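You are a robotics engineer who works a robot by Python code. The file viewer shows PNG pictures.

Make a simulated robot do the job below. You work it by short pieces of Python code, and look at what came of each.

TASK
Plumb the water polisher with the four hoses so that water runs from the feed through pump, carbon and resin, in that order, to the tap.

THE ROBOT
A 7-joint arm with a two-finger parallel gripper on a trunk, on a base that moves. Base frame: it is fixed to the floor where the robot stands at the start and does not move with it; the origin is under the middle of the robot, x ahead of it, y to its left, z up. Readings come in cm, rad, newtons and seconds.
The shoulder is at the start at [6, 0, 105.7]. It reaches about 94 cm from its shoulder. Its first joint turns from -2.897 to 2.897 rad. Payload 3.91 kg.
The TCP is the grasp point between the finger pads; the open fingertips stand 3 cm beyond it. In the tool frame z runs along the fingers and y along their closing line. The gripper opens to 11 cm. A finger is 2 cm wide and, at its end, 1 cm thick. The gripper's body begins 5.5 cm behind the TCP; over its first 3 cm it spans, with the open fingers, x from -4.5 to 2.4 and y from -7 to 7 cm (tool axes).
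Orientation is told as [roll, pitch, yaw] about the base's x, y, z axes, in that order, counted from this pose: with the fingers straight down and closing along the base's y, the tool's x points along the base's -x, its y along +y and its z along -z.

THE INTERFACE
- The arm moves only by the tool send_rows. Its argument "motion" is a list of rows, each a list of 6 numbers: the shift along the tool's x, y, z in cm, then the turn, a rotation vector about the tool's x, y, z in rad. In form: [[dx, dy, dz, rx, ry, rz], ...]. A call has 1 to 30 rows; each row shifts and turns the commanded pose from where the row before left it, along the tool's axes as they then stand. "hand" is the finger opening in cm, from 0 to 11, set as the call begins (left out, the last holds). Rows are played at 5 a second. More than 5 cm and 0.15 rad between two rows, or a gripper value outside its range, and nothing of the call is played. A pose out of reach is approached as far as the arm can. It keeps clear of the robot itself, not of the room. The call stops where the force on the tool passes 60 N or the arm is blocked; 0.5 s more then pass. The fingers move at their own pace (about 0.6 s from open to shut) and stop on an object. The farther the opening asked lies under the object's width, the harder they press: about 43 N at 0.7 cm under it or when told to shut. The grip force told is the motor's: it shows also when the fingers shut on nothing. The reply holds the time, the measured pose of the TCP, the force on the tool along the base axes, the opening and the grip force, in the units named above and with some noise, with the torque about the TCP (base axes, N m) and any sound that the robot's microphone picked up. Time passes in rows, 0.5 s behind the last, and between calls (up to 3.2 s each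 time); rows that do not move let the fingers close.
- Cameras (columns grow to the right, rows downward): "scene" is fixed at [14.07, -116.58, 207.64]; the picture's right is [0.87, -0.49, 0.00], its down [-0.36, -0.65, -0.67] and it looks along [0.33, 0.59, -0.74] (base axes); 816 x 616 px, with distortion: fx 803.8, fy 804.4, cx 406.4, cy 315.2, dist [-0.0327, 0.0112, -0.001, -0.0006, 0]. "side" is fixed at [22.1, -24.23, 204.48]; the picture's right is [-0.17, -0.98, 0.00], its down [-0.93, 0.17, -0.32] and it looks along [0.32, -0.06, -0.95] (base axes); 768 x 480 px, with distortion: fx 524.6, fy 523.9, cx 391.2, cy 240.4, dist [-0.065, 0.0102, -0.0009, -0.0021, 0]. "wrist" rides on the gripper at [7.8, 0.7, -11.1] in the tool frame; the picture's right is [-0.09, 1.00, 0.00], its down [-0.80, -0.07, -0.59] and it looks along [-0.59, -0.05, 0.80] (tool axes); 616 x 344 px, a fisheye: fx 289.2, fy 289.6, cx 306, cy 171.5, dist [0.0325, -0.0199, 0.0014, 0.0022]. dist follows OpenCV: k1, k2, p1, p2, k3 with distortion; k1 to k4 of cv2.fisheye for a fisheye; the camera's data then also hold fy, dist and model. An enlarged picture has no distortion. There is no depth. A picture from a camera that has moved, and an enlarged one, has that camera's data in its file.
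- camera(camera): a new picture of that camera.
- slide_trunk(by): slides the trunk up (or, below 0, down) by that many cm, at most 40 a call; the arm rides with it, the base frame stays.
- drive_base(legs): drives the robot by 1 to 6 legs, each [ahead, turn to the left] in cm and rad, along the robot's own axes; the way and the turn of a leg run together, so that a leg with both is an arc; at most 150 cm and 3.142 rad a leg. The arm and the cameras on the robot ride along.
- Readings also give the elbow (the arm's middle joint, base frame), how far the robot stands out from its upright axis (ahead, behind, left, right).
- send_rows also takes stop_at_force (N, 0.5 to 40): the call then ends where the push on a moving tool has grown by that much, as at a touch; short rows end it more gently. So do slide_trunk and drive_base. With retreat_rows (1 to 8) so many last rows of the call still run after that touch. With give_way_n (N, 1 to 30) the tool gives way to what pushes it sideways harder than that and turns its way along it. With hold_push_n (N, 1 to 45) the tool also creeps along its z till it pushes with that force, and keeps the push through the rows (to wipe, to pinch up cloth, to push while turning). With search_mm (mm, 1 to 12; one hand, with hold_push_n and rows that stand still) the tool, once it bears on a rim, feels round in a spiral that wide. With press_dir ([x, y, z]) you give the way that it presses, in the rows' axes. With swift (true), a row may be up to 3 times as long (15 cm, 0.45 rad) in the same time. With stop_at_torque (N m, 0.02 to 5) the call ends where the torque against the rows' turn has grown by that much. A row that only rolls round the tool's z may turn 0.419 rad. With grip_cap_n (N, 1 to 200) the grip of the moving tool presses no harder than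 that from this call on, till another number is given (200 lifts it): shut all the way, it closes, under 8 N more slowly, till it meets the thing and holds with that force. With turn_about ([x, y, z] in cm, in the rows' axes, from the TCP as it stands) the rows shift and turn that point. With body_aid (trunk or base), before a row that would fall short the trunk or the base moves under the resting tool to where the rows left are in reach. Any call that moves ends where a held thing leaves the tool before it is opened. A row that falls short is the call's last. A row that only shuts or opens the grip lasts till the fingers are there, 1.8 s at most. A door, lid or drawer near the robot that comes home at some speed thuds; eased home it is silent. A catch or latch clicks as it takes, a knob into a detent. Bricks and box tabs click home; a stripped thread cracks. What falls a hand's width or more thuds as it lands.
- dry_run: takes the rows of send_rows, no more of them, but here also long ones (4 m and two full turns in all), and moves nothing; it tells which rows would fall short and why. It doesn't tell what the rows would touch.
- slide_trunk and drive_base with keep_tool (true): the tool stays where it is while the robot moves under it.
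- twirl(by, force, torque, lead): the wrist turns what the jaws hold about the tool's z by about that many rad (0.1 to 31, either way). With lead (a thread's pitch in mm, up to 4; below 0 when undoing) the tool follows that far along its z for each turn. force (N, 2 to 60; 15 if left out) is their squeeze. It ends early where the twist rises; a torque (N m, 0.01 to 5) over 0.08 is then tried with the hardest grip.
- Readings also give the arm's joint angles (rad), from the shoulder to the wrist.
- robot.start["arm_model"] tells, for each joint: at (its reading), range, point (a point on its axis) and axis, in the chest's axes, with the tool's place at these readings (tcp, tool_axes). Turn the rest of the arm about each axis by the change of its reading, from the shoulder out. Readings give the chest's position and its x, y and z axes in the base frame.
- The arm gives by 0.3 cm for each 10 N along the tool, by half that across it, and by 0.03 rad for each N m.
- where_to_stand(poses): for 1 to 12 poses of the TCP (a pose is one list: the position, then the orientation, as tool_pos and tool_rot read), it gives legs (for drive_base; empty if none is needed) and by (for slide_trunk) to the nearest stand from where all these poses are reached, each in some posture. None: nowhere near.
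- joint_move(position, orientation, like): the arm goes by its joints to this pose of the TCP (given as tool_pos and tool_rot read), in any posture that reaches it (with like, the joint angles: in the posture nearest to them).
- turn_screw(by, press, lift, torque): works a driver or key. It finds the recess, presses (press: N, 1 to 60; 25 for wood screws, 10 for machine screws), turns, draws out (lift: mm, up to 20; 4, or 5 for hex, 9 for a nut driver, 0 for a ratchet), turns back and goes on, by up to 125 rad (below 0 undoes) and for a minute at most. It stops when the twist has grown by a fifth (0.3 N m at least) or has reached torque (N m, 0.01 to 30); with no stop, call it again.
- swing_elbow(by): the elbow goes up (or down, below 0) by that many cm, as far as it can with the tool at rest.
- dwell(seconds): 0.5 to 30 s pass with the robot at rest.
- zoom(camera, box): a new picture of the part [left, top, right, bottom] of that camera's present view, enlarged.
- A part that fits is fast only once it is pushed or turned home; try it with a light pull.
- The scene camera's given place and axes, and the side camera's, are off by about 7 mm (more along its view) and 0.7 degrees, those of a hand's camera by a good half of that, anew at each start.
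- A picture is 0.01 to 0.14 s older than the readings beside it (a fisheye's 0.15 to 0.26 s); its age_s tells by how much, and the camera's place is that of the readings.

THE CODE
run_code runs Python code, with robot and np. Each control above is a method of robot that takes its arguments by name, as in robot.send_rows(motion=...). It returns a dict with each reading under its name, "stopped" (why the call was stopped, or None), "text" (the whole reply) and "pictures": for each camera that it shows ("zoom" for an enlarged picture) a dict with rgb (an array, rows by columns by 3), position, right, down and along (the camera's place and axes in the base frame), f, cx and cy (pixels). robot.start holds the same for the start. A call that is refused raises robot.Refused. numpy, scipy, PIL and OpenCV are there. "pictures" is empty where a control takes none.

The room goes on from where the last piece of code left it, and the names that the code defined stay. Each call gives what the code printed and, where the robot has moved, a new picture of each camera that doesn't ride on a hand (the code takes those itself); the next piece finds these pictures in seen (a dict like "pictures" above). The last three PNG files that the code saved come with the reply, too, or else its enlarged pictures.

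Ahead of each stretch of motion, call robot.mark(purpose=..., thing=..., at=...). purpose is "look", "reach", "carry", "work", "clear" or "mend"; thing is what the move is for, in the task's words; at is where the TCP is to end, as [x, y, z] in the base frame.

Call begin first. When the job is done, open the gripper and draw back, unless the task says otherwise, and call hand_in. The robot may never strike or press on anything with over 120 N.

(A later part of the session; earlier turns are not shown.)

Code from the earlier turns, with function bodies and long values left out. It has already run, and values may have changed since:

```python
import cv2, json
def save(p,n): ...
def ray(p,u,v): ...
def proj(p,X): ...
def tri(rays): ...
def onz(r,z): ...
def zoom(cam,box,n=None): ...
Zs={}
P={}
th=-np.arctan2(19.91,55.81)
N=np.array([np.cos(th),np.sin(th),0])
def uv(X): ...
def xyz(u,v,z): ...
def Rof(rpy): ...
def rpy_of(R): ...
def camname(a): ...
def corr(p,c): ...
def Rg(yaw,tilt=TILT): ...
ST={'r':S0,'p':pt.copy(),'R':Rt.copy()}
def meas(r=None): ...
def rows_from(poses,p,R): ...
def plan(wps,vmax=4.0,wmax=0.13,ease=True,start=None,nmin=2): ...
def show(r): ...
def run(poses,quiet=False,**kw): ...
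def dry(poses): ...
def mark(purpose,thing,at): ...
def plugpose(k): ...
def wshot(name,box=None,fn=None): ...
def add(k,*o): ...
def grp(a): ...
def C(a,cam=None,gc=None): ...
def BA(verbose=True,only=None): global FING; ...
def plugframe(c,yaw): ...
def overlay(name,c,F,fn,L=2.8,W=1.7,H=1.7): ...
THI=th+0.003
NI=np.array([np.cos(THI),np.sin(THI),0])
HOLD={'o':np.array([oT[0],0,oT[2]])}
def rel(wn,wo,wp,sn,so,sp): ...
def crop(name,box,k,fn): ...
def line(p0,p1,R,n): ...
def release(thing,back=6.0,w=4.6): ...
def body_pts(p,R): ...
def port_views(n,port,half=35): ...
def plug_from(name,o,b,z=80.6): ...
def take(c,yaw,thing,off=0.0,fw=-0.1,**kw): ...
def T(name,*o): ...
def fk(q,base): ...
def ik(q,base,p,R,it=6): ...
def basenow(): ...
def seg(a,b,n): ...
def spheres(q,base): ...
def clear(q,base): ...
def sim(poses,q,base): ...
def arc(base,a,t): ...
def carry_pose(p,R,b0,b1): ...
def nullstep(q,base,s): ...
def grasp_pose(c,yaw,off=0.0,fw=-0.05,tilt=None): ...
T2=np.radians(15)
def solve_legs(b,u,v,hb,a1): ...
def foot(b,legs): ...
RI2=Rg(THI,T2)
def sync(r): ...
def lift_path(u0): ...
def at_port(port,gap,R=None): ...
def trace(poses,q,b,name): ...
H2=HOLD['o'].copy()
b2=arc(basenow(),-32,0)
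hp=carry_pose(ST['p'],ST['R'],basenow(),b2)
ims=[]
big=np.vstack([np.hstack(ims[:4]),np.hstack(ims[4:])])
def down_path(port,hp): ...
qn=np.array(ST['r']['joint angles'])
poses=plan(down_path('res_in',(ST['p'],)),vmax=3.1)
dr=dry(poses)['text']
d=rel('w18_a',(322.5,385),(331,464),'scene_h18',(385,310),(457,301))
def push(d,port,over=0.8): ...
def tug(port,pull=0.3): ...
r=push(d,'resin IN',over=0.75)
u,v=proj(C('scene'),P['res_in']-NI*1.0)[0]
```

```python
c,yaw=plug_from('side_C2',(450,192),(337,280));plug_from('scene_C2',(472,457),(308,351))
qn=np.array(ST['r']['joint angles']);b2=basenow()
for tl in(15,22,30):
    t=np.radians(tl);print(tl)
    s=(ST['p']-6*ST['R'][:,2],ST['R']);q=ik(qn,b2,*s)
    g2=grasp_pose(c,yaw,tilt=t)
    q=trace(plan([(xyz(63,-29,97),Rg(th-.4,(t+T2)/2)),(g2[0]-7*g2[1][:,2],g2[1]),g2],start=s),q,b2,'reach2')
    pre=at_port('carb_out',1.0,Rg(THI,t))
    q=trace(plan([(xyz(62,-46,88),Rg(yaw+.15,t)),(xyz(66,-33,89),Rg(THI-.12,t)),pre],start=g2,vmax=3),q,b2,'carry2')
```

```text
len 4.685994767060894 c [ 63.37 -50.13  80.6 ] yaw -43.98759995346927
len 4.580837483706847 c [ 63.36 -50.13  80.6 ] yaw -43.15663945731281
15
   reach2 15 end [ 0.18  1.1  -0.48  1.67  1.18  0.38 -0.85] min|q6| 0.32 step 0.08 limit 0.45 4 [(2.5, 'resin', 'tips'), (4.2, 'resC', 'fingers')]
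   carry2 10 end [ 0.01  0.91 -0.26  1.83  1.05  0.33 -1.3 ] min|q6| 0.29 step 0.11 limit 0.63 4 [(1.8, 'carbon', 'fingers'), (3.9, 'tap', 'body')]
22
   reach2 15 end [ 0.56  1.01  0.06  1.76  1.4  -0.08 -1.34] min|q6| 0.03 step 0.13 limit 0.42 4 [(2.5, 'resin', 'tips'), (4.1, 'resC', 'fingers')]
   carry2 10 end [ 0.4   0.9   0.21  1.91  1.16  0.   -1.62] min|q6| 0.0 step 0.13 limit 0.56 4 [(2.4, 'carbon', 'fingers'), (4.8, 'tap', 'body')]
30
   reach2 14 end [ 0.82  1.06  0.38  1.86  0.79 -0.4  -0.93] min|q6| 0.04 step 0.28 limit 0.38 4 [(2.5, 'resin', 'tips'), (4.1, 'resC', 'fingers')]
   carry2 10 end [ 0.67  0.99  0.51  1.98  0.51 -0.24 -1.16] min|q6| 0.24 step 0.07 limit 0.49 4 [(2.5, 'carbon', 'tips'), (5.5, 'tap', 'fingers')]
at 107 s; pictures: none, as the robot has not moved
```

```python
TILT=T2;RI=RI2
def grasp_pose(c,yaw,off=0.0,fw=-0.2,tilt=None):
    R=Rg(yaw,T2);F=plugframe(c,yaw)
    tip=np.array([c[0],c[1],80.33])+F[:,0]*fw+F[:,1]*off
    return tip-3*R[:,2],R
yaw+=np.radians(.4)
g,R=grasp_pose(c,yaw);pre=g-7*R[:,2]
release('hose plug in resin IN')
TH3b='hose for carbon out to resin in, free plug'
mark('reach',TH3b,g)
poses=plan([(xyz(64,-28,96),Rg(th-.38,T2)),(pre,R)],vmax=4.5);print(len(poses))
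r=run(poses)
wshot('w19',fn='a.png');wshot('w19_a',[240,20,380,160],'b.png')
```

```text
t 108.9 stop: None | uv [69.66 -9.27 92.98] rpy [  0.06 -15.18 -19.19] F [0.3, 0.3, 0.1] M [-0.04, 0.03, 0.02] w 4.58 0.2
   q [-0.543, 0.77, -0.412, 1.951, 0.934, 0.316, -0.761] elbow [ 44.57  -2.68 141.02] err [-0.18 -0.16 -0.14] [-0.01 -0.19  0.28] trunk [-60.9, 0.1] {}
12
t 111.8 stop: None | uv [ 61.16 -48.47  90.08] rpy [ -0.06 -15.07 -63.54] F [1.1, -0.1, 0.1] M [0.01, 0.01, 0.0] w 4.58 0.0
   q [0.119, 0.948, -0.553, 1.775, 1.086, 0.44, -0.785] elbow [ 48.12 -22.92 135.93] err [-0.18 -0.26  0.09] [-0.09  0.02 -0.33] trunk [-60.9, 0.1] {}
at 112 s; pictures: scene, side, a.png, b.png
```

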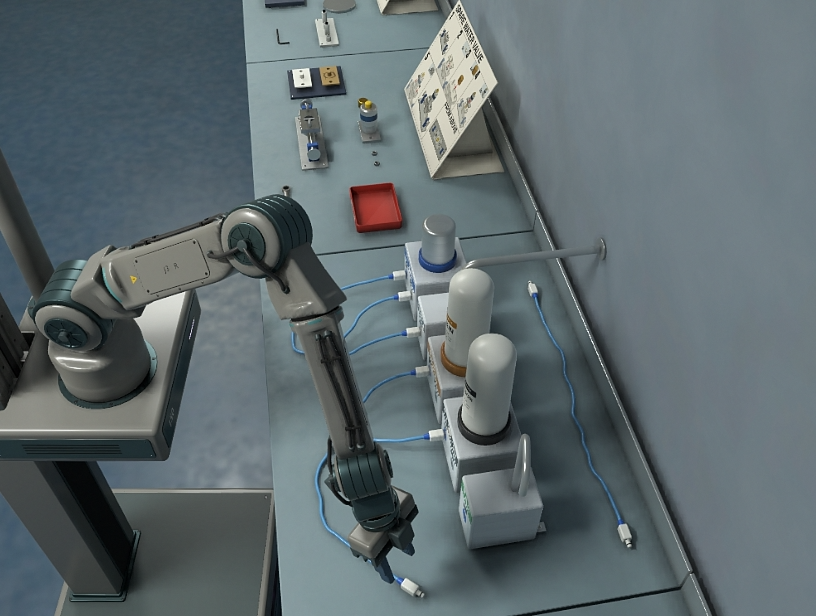

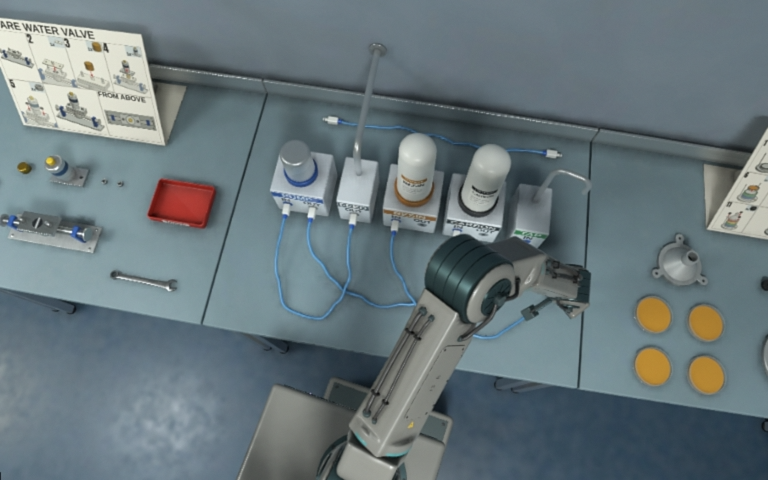

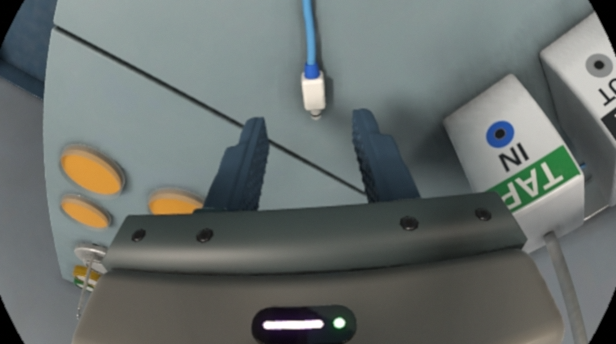

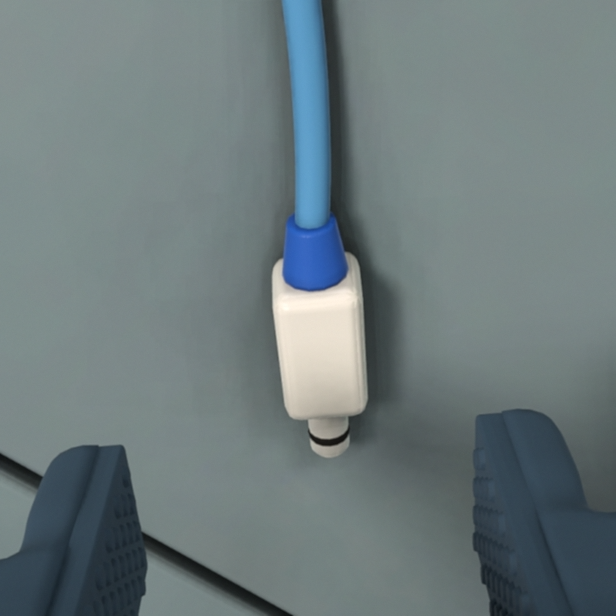

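```python
c,yaw=plug_from('w19_a',(329,431),(311,220))
def take(c,yaw,thing,off=0.0):
    g,R=grasp_pose(c,yaw,off=off);b=meas()[0]-ST['p'];g=g-np.array([b[0],b[1],0])*.8
    mark('reach',thing,g)
    r=run(plan([(g,R)],vmax=2.3));assert not r['stopped']
    r=run([(g,R)],hand=0)
    assert 1.3<r['gripper_width']<1.7
    return r
r=take(c,yaw,TH3b)
HOLD['o']=H2.copy()
pre=at_port('carb_out',1.0);pre=(pre[0]+xyz(.15,.1,-.05),pre[1])
mark('carry','hose plug to carbon OUT',pre[0])
poses=plan([(xyz(62.8,-46,87.5),Rg(yaw+.15,T2)),(xyz(66,-33,88.8),Rg(THI-.1,T2)),pre],vmax=3.0);print(len(poses))
r=run(poses)
port_views(20,'carb_out')
```

```text
len 4.660231894432846 c [ 63.3  -50.09  80.6 ] yaw -43.552049976079815
t 113.3 stop: None | uv [ 62.48 -49.27  83.39] rpy [ -0.11 -15.13 -63.43] F [0.3, -0.2, -0.8] M [0.02, 0.0, -0.01] w 4.58 0.0
   q [0.185, 1.094, -0.468, 1.662, 1.154, 0.38, -0.829] elbow [ 50.1  -25.54 130.88] err [-0.27 -0.06  0.16] [-0.16  0.04 -0.27] trunk [-60.9, 0.1] {}
t 114.3 stop: None | uv [ 62.49 -49.29  83.35] rpy [ -0.11 -15.18 -63.48] F [0.7, -0.3, 0.0] M [0.0, 0.07, 0.0] w 1.47 42.6
   q [0.185, 1.094, -0.468, 1.66, 1.154, 0.38, -0.829] elbow [ 49.83 -26.14 130.85] err [-0.25 -0.08  0.12] [-0.21  0.02 -0.33] trunk [-60.9, 0.1] {}
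10
t 116.7 stop: None | uv [ 69.42 -30.5   87.35] rpy [  0.06 -14.84 -19.42] F [-0.1, -0.2, 0.0] M [0.0, 0.05, -0.02] w 1.47 42.9
   q [0.026, 0.913, -0.25, 1.806, 1.009, 0.33, -1.265] elbow [ 48.96 -19.03 136.68] err [-0.16  0.01  0.03] [0.11 0.13 0.05] trunk [-60.9, 0.1] {}
w20_a ring,port [336.78 395.29 335.5  462.32]
scene_h20 ring,port [395.15 309.47 458.68 303.29]
side_h20 ring,port [385.25 250.35 392.31 216.11]
at 117 s; pictures: scene, side, a.png, b.png, c.png
```

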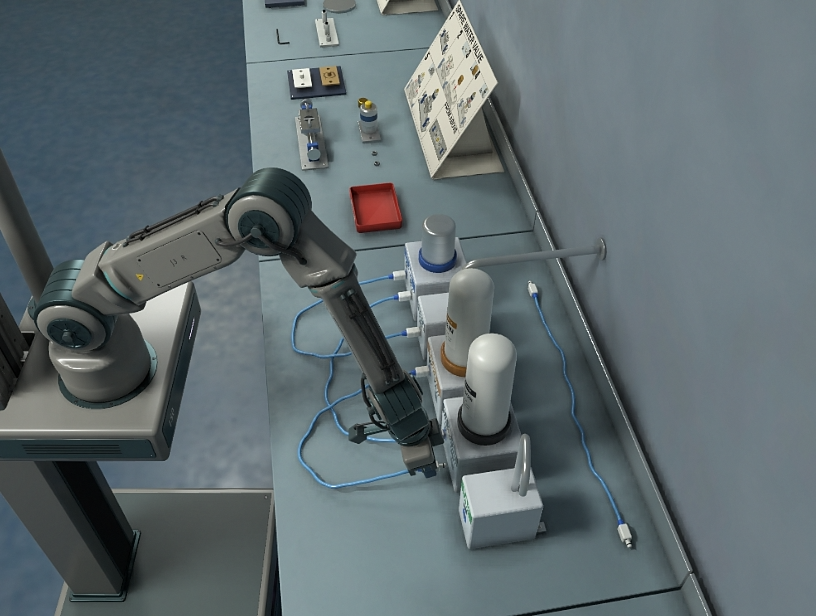

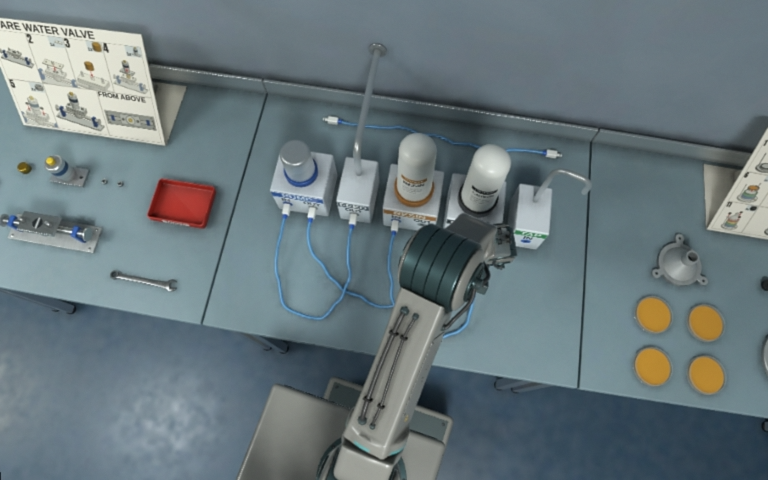

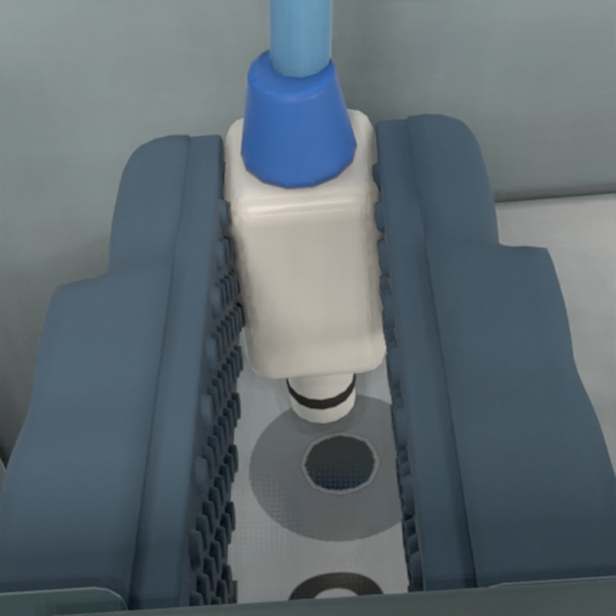

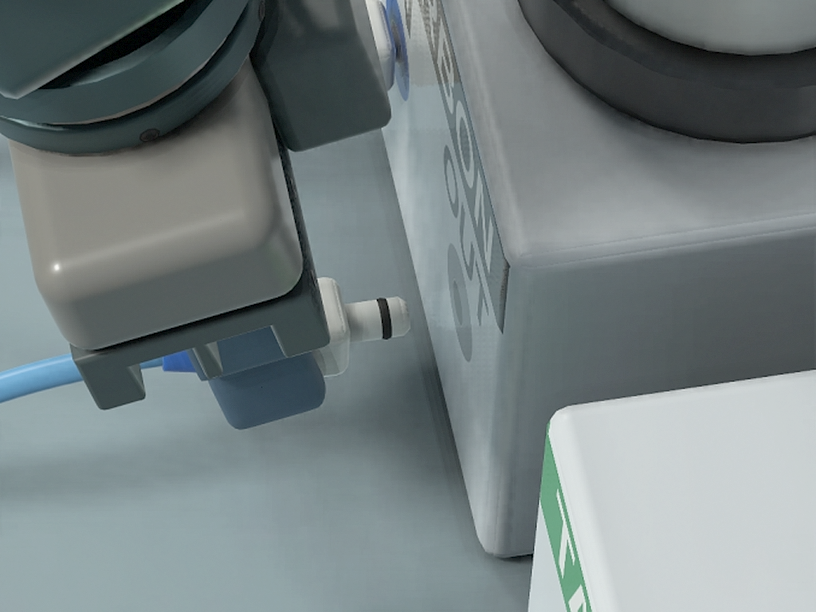

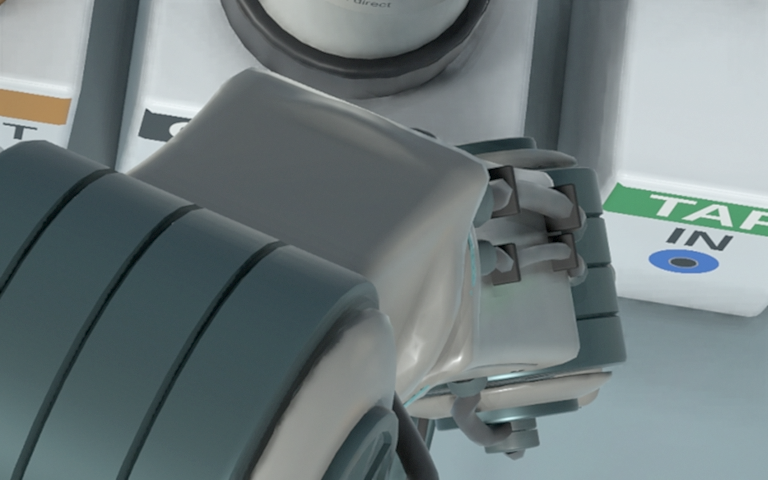

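```python
d=rel('w20_a',(321,378.5),(340,464),'scene_h20',(384,319),(459,302))
r=push(d,'carbon OUT',over=0.75)
if 'snap' in r['text']: tug('carbon OUT')
u,v=proj(C('scene'),P['carb_out']-NI*1.0)[0];zoom('scene',[u-35,v-35,u+35,v+35],'c.png')
Zs['side_D2']=zoom('side',[505,125,601,185],'a.png');Zs['scene_D2']=zoom('scene',[570,490,684,576],'b.png')
```

```text
port-ring n,v,z [1.59 0.11 0.11] [0.01, 0.01] [0.02, 0.02] [ 72.59 -30.66  84.64] [ 74.18 -30.55  84.75]
t 118.8 stop: None | uv [ 71.69 -30.6   87.47] rpy [  0.17 -14.15 -19.37] F [-14.1, 6.3, 2.1] M [0.15, 0.28, 0.06] w 1.47 42.7
   q [-0.052, 0.967, -0.344, 1.705, 0.979, 0.428, -1.166] elbow [ 50.04 -17.1  135.14] err [-0.95 -0.21  0.04] [0.44 0.74 0.14] trunk [-60.9, 0.1] {}
heard: snap
t 119.6 stop: None | uv [ 71.64 -30.58  87.42] rpy [ -0.29 -15.24 -19.42] F [6.2, -4.3, -3.2] M [-0.06, -0.04, -0.04] w 1.47 42.9
   q [-0.028, 0.948, -0.309, 1.735, 1.004, 0.382, -1.208] elbow [ 49.68 -17.64 135.34] err [ 0.25 -0.19 -0.01] [-0.34 -0.13 -0.04] trunk [-60.9, 0.1] {}
moved back by 0.051041674546406714 pull 7.2784215960859635 None
at 120 s; pictures: scene, side, c.png, a.png, b.png
```

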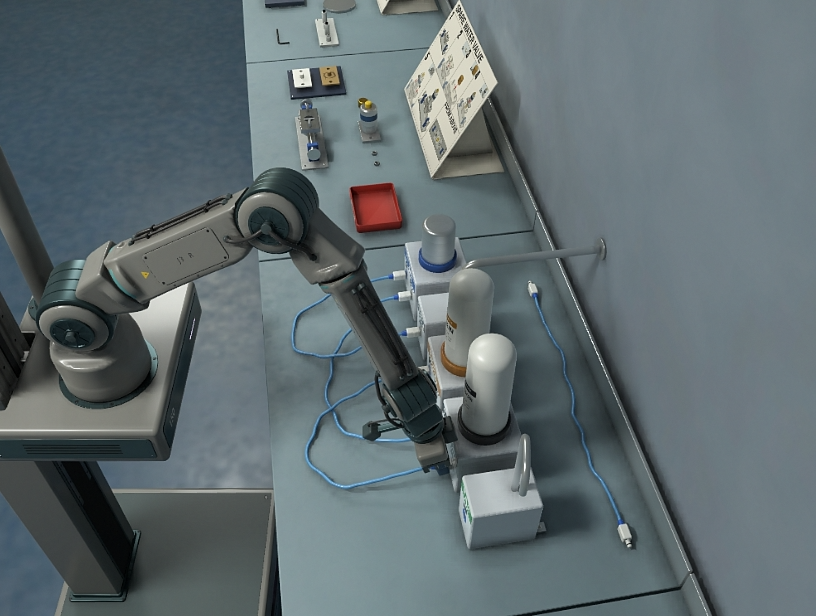

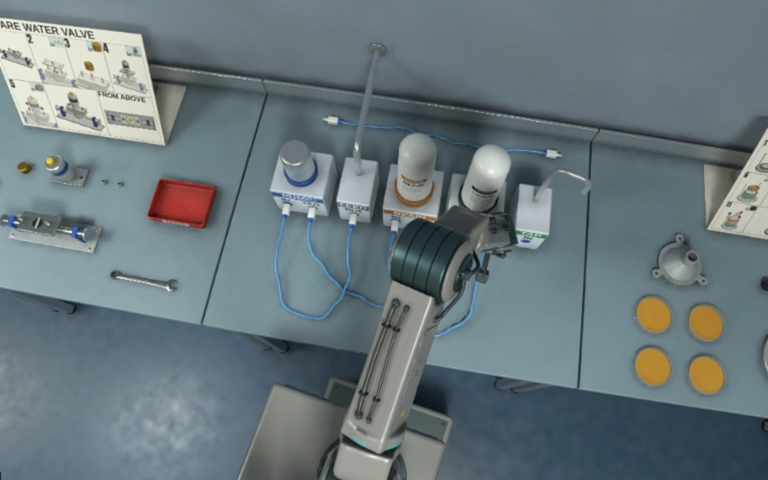

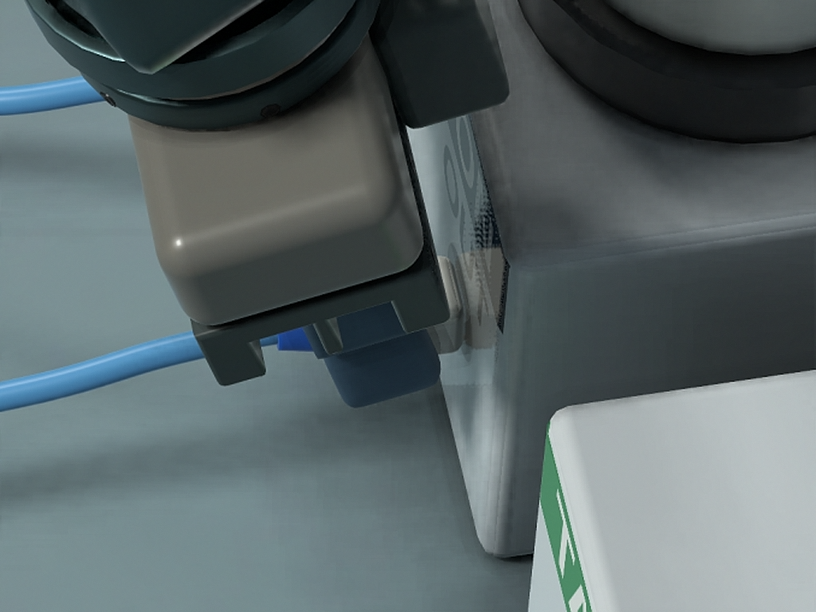

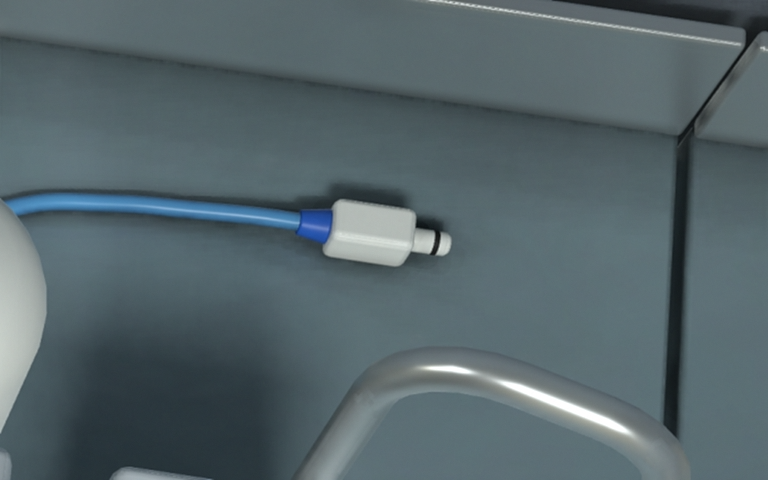

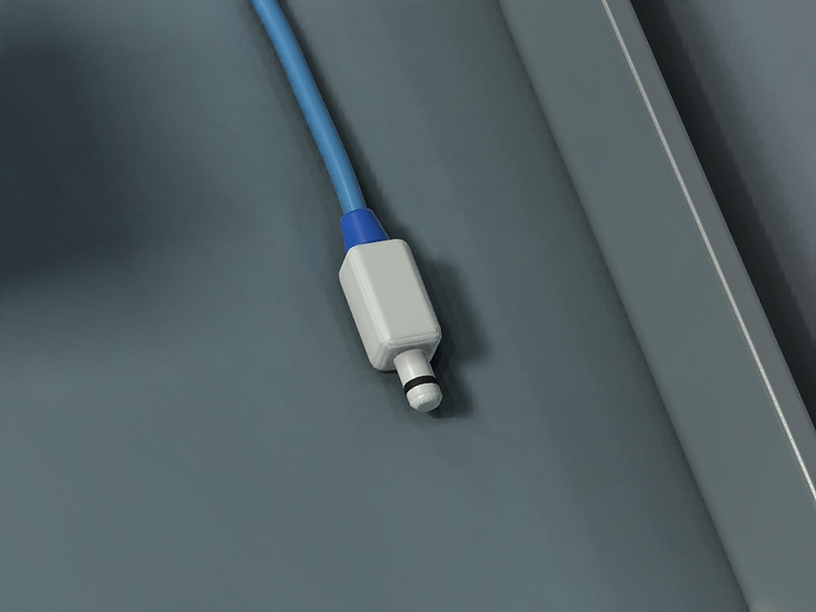

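```python
cD,yD=plug_from('side_D2',(436,242),(298,223));plug_from('scene_D2',(421,388),(356,219))
gD=grasp_pose(cD,yD,off=-1.0);print(uv(gD[0]))
qn=np.array(ST['r']['joint angles']);b2=basenow()
for fwd,turn in((33,0.0),(34,0.03)):
    b1=arc(b2,fwd,turn);print(uv([b1[0],b1[1],0]),np.degrees(b1[2]-th),foot(b2,[(fwd,turn)]))
    s=(ST['p']-6*ST['R'][:,2],ST['R']);q=ik(qn,b2,*s)
    topD=(gD[0]+xyz(-3.5,1.0,36),gD[1]);hD=carry_pose(*topD,b1,b2);print('   hD',uv(hD[0]))
    q=trace(plan([(xyz(65,-35,106),Rg(th-.6,T2)),hD],start=s),q,b2,'up');qh=q
    print('   drive',min(clear(qh,arc(b2,fwd*k,turn*k))[0] for k in np.linspace(0,1,15)))
    q=trace(plan([(gD[0]-9*gD[1][:,2]-N*.8,gD[1]),gD],start=topD),q,b1,'D');print('   ',uv(fk(q,b1)[2][3]),clear(q,b1)[:5])
    q=trace(plan(lift_path(99),start=gD),q,b1,'lift')
```

```text
len 4.673125952343868 c [101.52 -46.69  80.6 ] yaw -89.1707207192951
len 4.569592851916528 c [101.54 -46.69  80.6 ] yaw -89.75227368822709
[100.51 -45.73  83.23]
[ 44.36 -16.83   0.  ] -9.243412163741107 [ 5.2 17.8  5.3]
   hD [ 64.44 -39.43 119.23]
   up 14 end [-0.56  0.78 -1.35  1.61  0.64  1.16  0.56] min|q6| 0.44 step 0.16 limit 0.63 4 [(2.6, 'carbon', 'tips'), (4.2, 'carbC', 'box')]
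   drive (6.6, 'wall', 'body')
   D 11 end [-0.29  1.29 -0.84  1.59  1.07  0.63  0.45] min|q6| 0.63 step 0.07 limit 0.77 2 [(2.1, 'splash', 'body'), (3.1, 'wall', 'body')]
    [ 87.55 -15.71 124.53] [(2.1, 'splash', 'body'), (3.1, 'wall', 'body'), (5.3, 'resC', 'upper'), (6.3, 'carbC', 'fore'), (8.4, 'tap', 'body')]
   lift 19 end [-0.6   0.43 -1.63  1.53  0.47  0.72 -0.05] min|q6| 0.63 step 0.1 limit 0.77 2 [(3.3, 'wall', 'body'), (3.5, 'splash', 'body')]
[ 45.42 -16.49   0.  ] -7.524538778348635 [ 6.2 17.4  4.5]
   hD [ 62.5  -41.3  119.23]
   up 15 end [-0.53  0.77 -1.36  1.64  0.63  1.15  0.53] min|q6| 0.44 step 0.15 limit 0.64 4 [(2.5, 'carbon', 'tips'), (4.1, 'carbC', 'box')]
   drive (6.6, 'wall', 'body')
   D 11 end [-0.25  1.28 -0.83  1.62  1.09  0.61  0.4 ] min|q6| 0.61 step 0.07 limit 0.78 2 [(2.1, 'splash', 'body'), (3.1, 'wall', 'body')]
    [ 88.55 -15.62 125.  ] [(2.1, 'splash', 'body'), (3.1, 'wall', 'body'), (5.4, 'resC', 'upper'), (6.9, 'carbC', 'fore'), (8.4, 'tap', 'body')]
   lift 19 end [-0.57  0.42 -1.64  1.54  0.47  0.72 -0.07] min|q6| 0.61 step 0.1 limit 0.78 2 [(3.3, 'wall', 'body'), (3.5, 'splash', 'body')]
at 120 s; pictures: none, as the robot has not moved
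```

```python
b1=arc(b2,33,0.01);hD=carry_pose(*topD,b1,b2)
release('hose plug in carbon OUT')
TH4='hose behind the units for resin out to tap, right plug'
mark('reach',TH4,gD[0])
r=run(plan([(xyz(65,-35,106),Rg(th-.6,T2)),hD],vmax=4.2,wmax=.145))
r=robot.drive_base(legs=[[33,0.01]]);sync(r);assert not r['stopped']
qn=np.array(r['joint angles']);b1=basenow()
preD=(gD[0]-9*gD[1][:,2]-N*.8,gD[1])
poses=plan([preD],vmax=3.5);s_=sim(poses,qn,b1);print(s_);print(sim(poses+plan([gD],start=preD),qn,b1))
assert s_[1][0][0]>2.5
r=run(poses)
wshot('w21',fn='a.png');wshot('w21_a',[260,10,400,150],'b.png');zoom('scene',[440,220,740,580],'c.png');
```

```text
t 122.4 stop: None | uv [ 69.7  -30.48  93.11] rpy [ -0.06 -15.01 -19.54] F [-0.5, -0.1, 0.1] M [-0.01, 0.0, -0.02] w 4.57 0.0
   q [-0.075, 0.812, -0.38, 1.824, 0.923, 0.447, -1.145] elbow [ 46.75 -15.84 139.97] err [-0.13 -0.09 -0.11] [-0.06  0.01 -0.09] trunk [-61.0, 0.0] {}
t 125.5 stop: None | uv [ 64.   -40.12 119.41] rpy [   0.11  -15.13 -109.72] F [-0.4, 0.2, 0.4] M [0.0, -0.03, 0.01] w 4.57 0.1
   q [-0.52, 0.791, -1.34, 1.585, 0.639, 1.169, 0.559] elbow [ 44.62  -5.8  142.62] err [-0.13 -0.    0.18] [-0.16 -0.06 -0.31] trunk [-61.0, 0.0] {}
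t 127.9 stop: None | uv [ 96.95 -44.68 119.45] rpy [  -0.06  -15.13 -108.86] F [0.4, 0.8, 0.3] M [0.01, 0.04, 0.01] w 4.57 0.0
   q [-0.52, 0.791, -1.339, 1.585, 0.639, 1.169, 0.559] elbow [ 77.36 -10.25 142.56] err [0. 0. 0.] [0. 0. 0.] trunk [-61.0, 0.0] {}
   base [36.13, -30.14, -0.492] [ 44.16 -16.25   0.  ] -8.555862809584118 None
(array([-0.38,  1.14, -0.95,  1.7 ,  0.98,  0.72,  0.47]), [(3.9, 'wall', 'body'), (6.9, 'splash', 'tips'), (9.0, 'tap', 'body'), (9.2, 'carbC', 'fore'), (9.4, 'resC', 'upper'), (9.6, 'sp2', 'body')], np.float64(3.1776437161565096e-14))
(array([-0.27,  1.3 , -0.85,  1.57,  1.07,  0.64,  0.45]), [(2.1, 'splash', 'body'), (3.1, 'wall', 'body'), (5.1, 'resC', 'upper'), (6.2, 'carbC', 'fore'), (8.1, 'tap', 'body'), (9.6, 'sp2', 'body')], np.float64(2.4613922385709617e-14))
t 130.2 stop: None | uv [ 99.69 -43.35  91.87] rpy [  -0.06  -15.24 -108.92] F [0.8, -0.8, -0.6] M [0.02, 0.0, 0.02] w 4.57 0.0
   q [-0.379, 1.14, -0.951, 1.691, 0.979, 0.717, 0.483] elbow [ 85.32 -12.06 130.3 ] err [ 0.02  0.04 -0.05] [-0.21  0.13 -0.13] trunk [-61.0, 0.0] {}
at 130 s; pictures: scene, side, a.png, b.png, c.png
```

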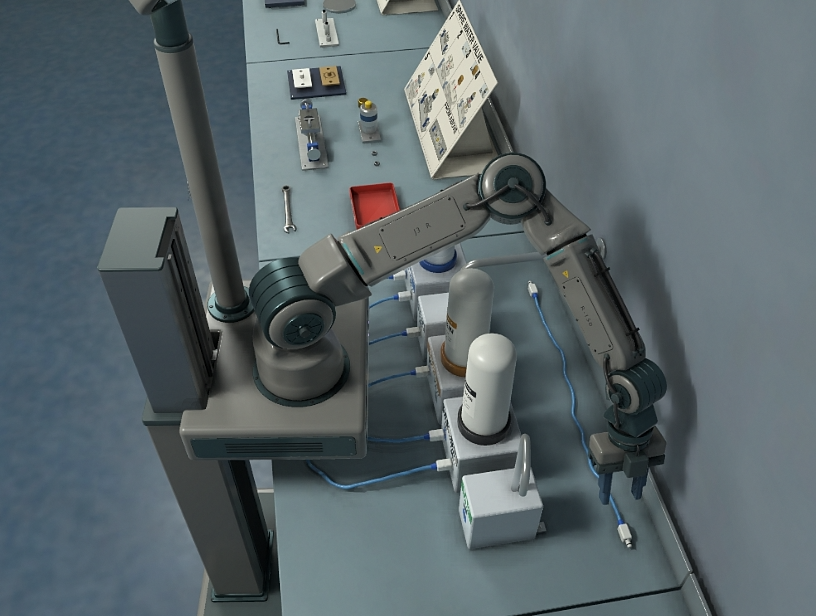

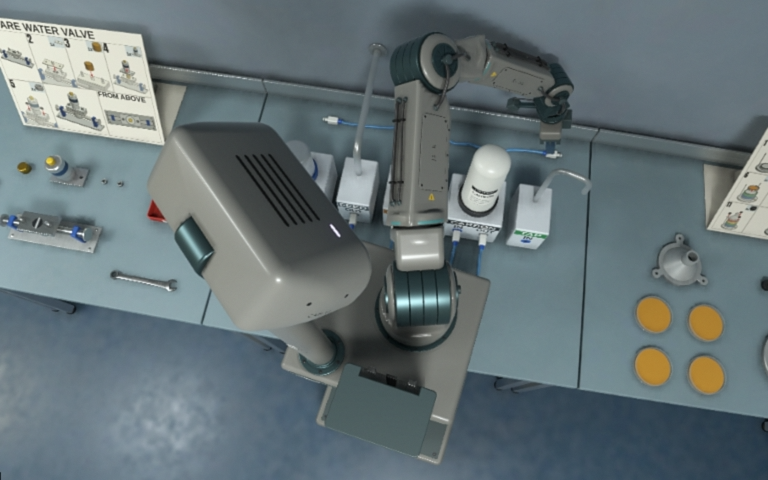

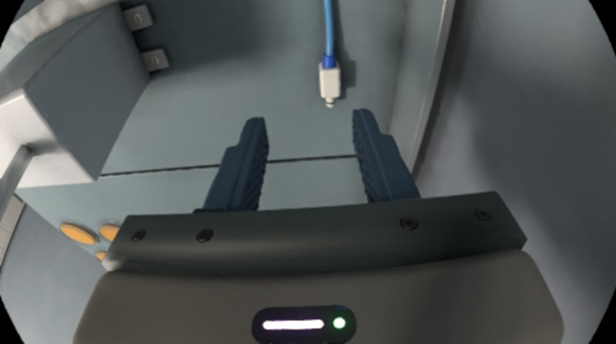

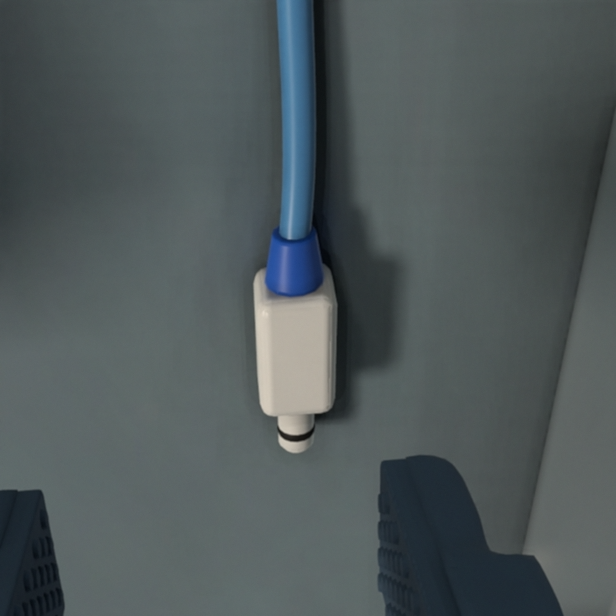

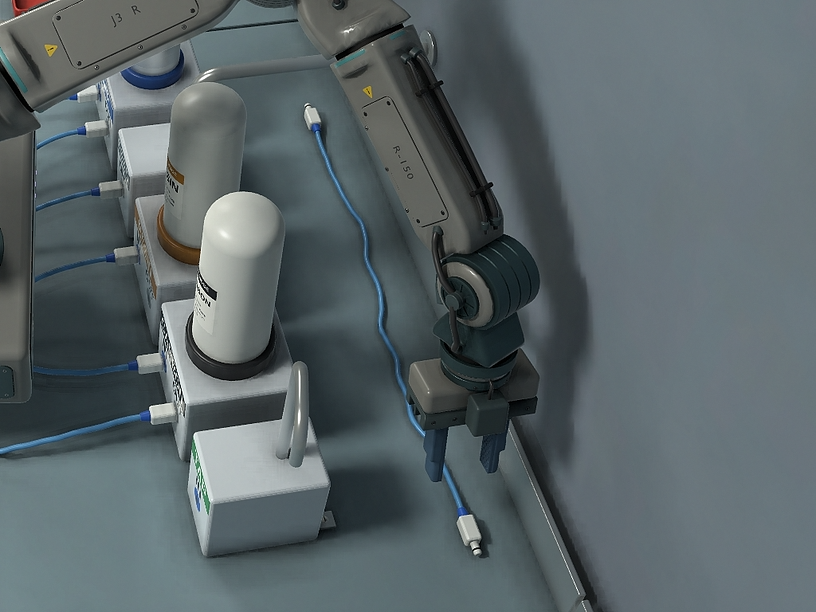

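```python
c,yaw=plug_from('w21_a',(296,430),(294,233))
r=take(c,yaw,TH4,off=-1.0)
wshot('w22_a',[250,90,370,210],'a.png')
lp=[(xyz(100,-46.5,93),Rg(th-np.pi/2,T2)),(xyz(98,-54,113),Rg(th-np.pi/2,np.radians(28))),(xyz(95,-61.5,131),Rg(th-np.radians(80),np.radians(45))),(xyz(89,-62,139.5),Rg(th-np.radians(65),np.radians(52)))]
poses=plan(lp,vmax=2.8);print(len(poses))
qn=np.array(ST['r']['joint angles']);s_=sim(poses,qn,basenow());print(s_);dr=dry(poses)['text'];print(dr)
assert 'every row' in dr and s_[1][0][0]>1.8
mark('carry','last hose from behind the units to the front',poses[-1][0])
r=run(poses)
```

```text
len 4.634276762293443 c [101.49 -46.56  80.6 ] yaw -90.0022282894056
t 131.8 stop: None | uv [100.69 -45.5   83.15] rpy [  -0.06  -15.07 -109.49] F [0.1, -0.6, 0.4] M [0.0, -0.01, 0.01] w 4.57 0.1
   q [-0.269, 1.302, -0.848, 1.56, 1.056, 0.642, 0.476] elbow [ 87.54 -15.26 124.34] err [ 0.22  0.12 -0.08] [-0.05  0.08  0.13] trunk [-61.0, 0.0] {}
t 132.3 stop: None | uv [100.69 -45.49  83.19] rpy [  -0.06  -15.07 -109.49] F [-0.3, 1.0, 0.0] M [-0.05, 0.0, -0.03] w 1.47 43.1
   q [-0.269, 1.302, -0.848, 1.56, 1.056, 0.641, 0.476] elbow [ 87.54 -15.26 124.34] err [ 0.21  0.13 -0.04] [-0.05  0.08  0.13] trunk [-61.0, 0.0] {}
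24
(array([-0.47,  0.46, -1.49,  1.59,  0.53,  0.61, -0.09]), [(3.1, 'splash', 'body'), (3.2, 'wall', 'body'), (5.7, 'resC', 'upper'), (6.5, 'carbC', 'fore'), (8.3, 'tap', 'body'), (10.8, 'sp1', 'body')], np.float64(2.929642751054232e-14))
every row is in reach
t 137.6 stop: None | uv [ 88.95 -61.98 139.36] rpy [  0.23 -52.37 -84.86] F [-0.6, 0.1, -0.3] M [-0.01, 0.0, 0.0] w 1.44 43.1
   q [-0.466, 0.454, -1.485, 1.588, 0.522, 0.607, -0.082] elbow [ 67.48 -15.14 150.66] err [-0.05  0.02 -0.14] [-0.35 -0.17 -0.04] trunk [-61.0, 0.0] {}
at 138 s; pictures: scene, side, a.png
```

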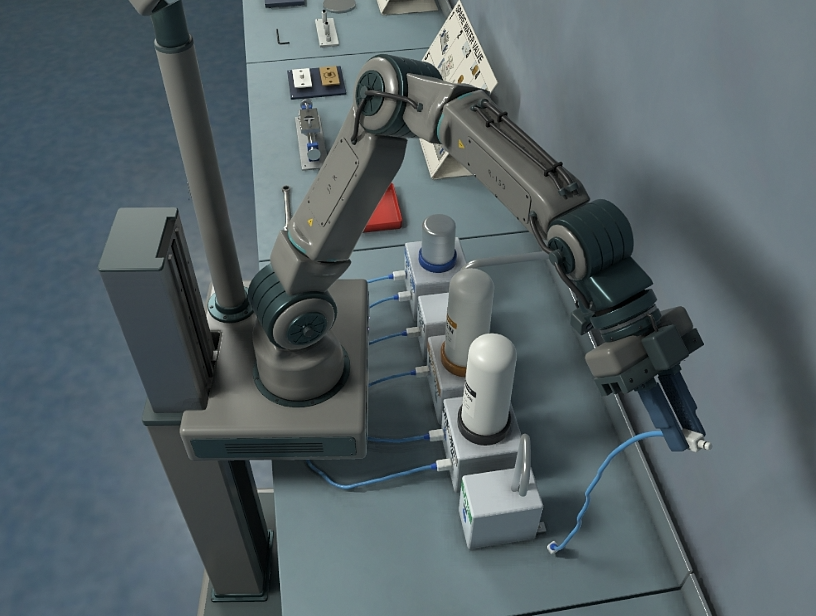

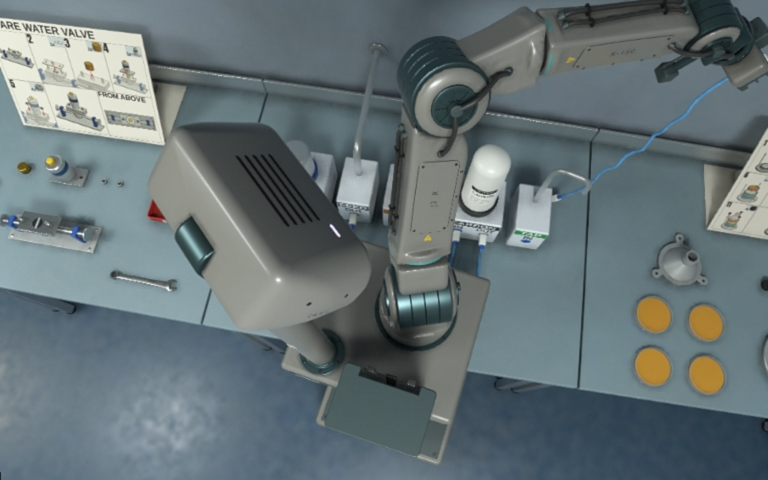

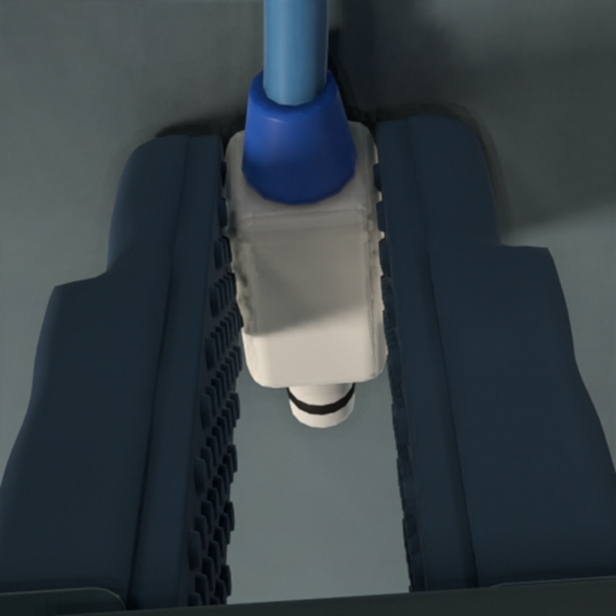

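```python
Zs['side_t']=zoom('side',[520,150,648,230],'a.png');Zs['scene_t']=zoom('scene',[490,480,630,586],'b.png');wshot('w23_a',[250,90,370,210],'c.png');
```

```text
at 139 s; pictures: a.png, b.png, c.png
```

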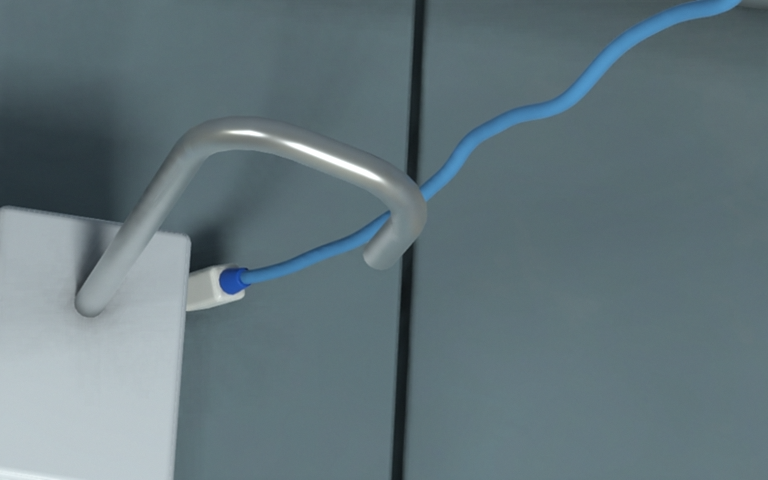

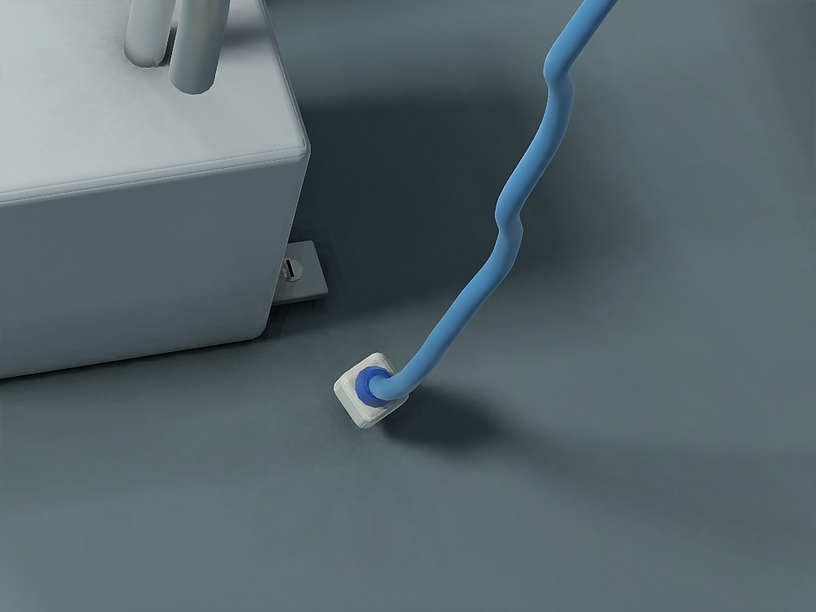

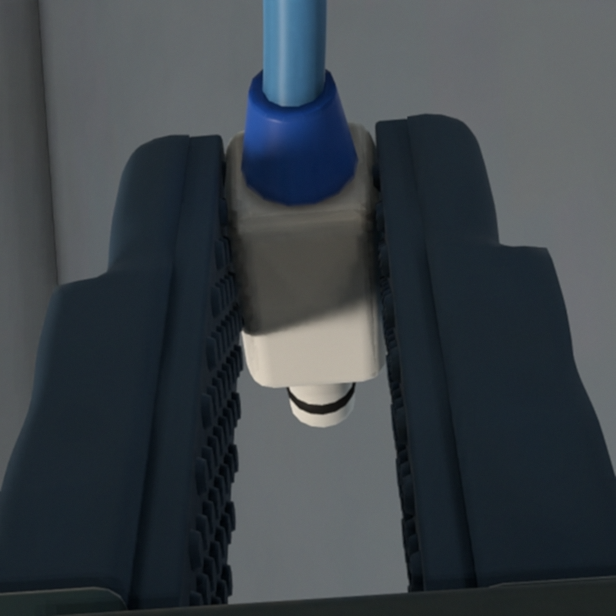

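```python
b2=arc(basenow(),-32,-0.02);hp=carry_pose(ST['p'],ST['R'],basenow(),b2);print(foot(basenow(),[(-32,-0.02)]),uv(hp[0]))
mark('carry','last hose from behind the units to the front',hp[0])
r=robot.drive_base(legs=[[-32,-0.02]]);sync(r)
qn=np.array(ST['r']['joint angles'])
def down_path(port,hp):
    pre=at_port(port,1.0,RI2);pre=(pre[0]+xyz(.1,0,0),pre[1]);vp=uv(pre[0])[1];u0,v0,z0=uv(hp[0])
    return [(xyz(62,v0+3,z0-4),Rg(th-np.radians(45),np.radians(50))),(xyz(64.5,v0+(vp-v0)*.38,119),Rg(th-np.radians(12),np.radians(36))),(xyz(64,vp-8,100),Rg(THI,np.radians(22))),(xyz(66,vp-1.2,90),RI2),pre]
poses=plan(down_path('res_out',(ST['p'],)),vmax=3.1);trace(poses,qn,basenow(),'down');dr=dry(poses)['text'];print(dr)
```

```text
[ 6.  17.3  5.6] [ 56.48 -57.81 139.5 ]
t 140.8 stop: None | uv [ 56.66 -57.94 139.34] rpy [  0.17 -52.25 -85.94] F [-0.3, -0.3, 0.0] M [0.01, 0.01, -0.02] w 1.44 43.0
   q [-0.464, 0.456, -1.485, 1.587, 0.522, 0.607, -0.08] elbow [ 35.94 -10.87 150.45] err [0. 0. 0.] [0. 0. 0.] trunk [-60.9, 0.1] {}
   base [7.83, -15.11, -0.503] [ 12.45 -11.6    0.  ] -9.186116384228024 None
   down 26 end [-0.34  0.87 -0.3   1.96  1.31  0.24 -1.26] min|q6| 0.19 step 0.17 limit 0.36 4 [(1.7, 'resin', 'fingers'), (3.8, 'carbon', 'body')]
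every row is in reach
at 141 s; pictures: scene, side
```

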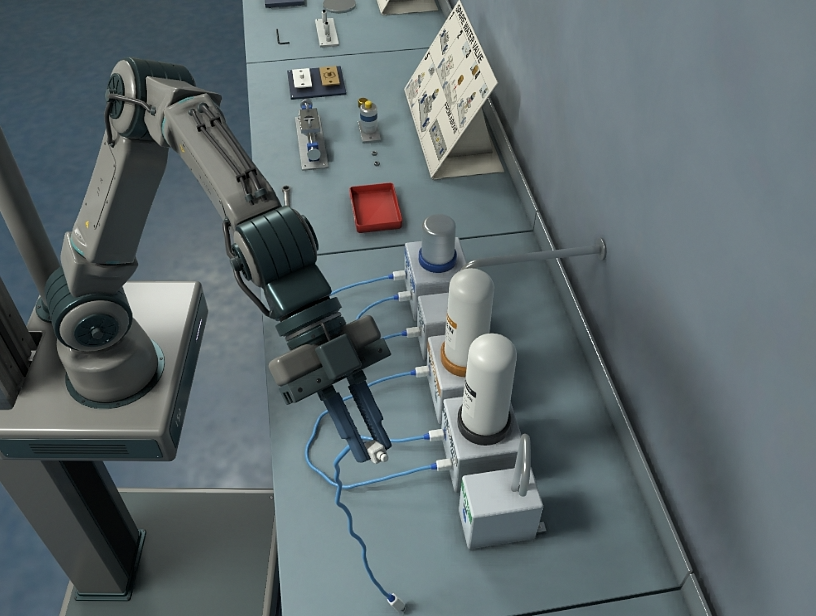

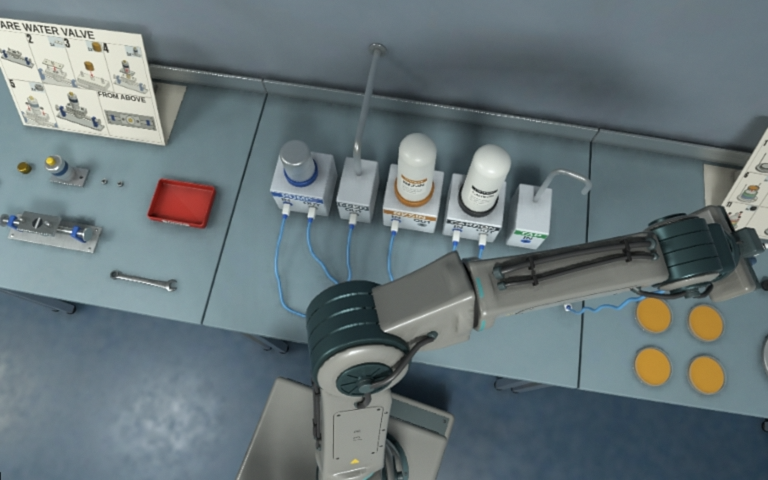

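```python
mark('carry','hose plug to resin OUT',poses[-1][0])
r=run(poses)
port_views(24,'res_out')
```

```text
t 147.1 stop: None | uv [ 69.48 -15.48  87.29] rpy [ -0.06 -15.13 -19.54] F [-0.6, 0.2, -0.5] M [0.0, -0.03, 0.02] w 1.44 43.5
   q [-0.346, 0.867, -0.302, 1.97, 1.33, 0.232, -1.285] elbow [ 49.52  -7.88 138.19] err [-0.07  0.07 -0.05] [-0.09 -0.1  -0.09] trunk [-60.9, 0.1] {}
w24_a ring,port [307.26 390.37 315.5  456.48]
scene_h24 ring,port [399.51 310.2  460.48 302.02]
side_h24 ring,port [384.69 252.49 390.27 217.31]
at 147 s; pictures: scene, side, a.png, b.png, c.png
```

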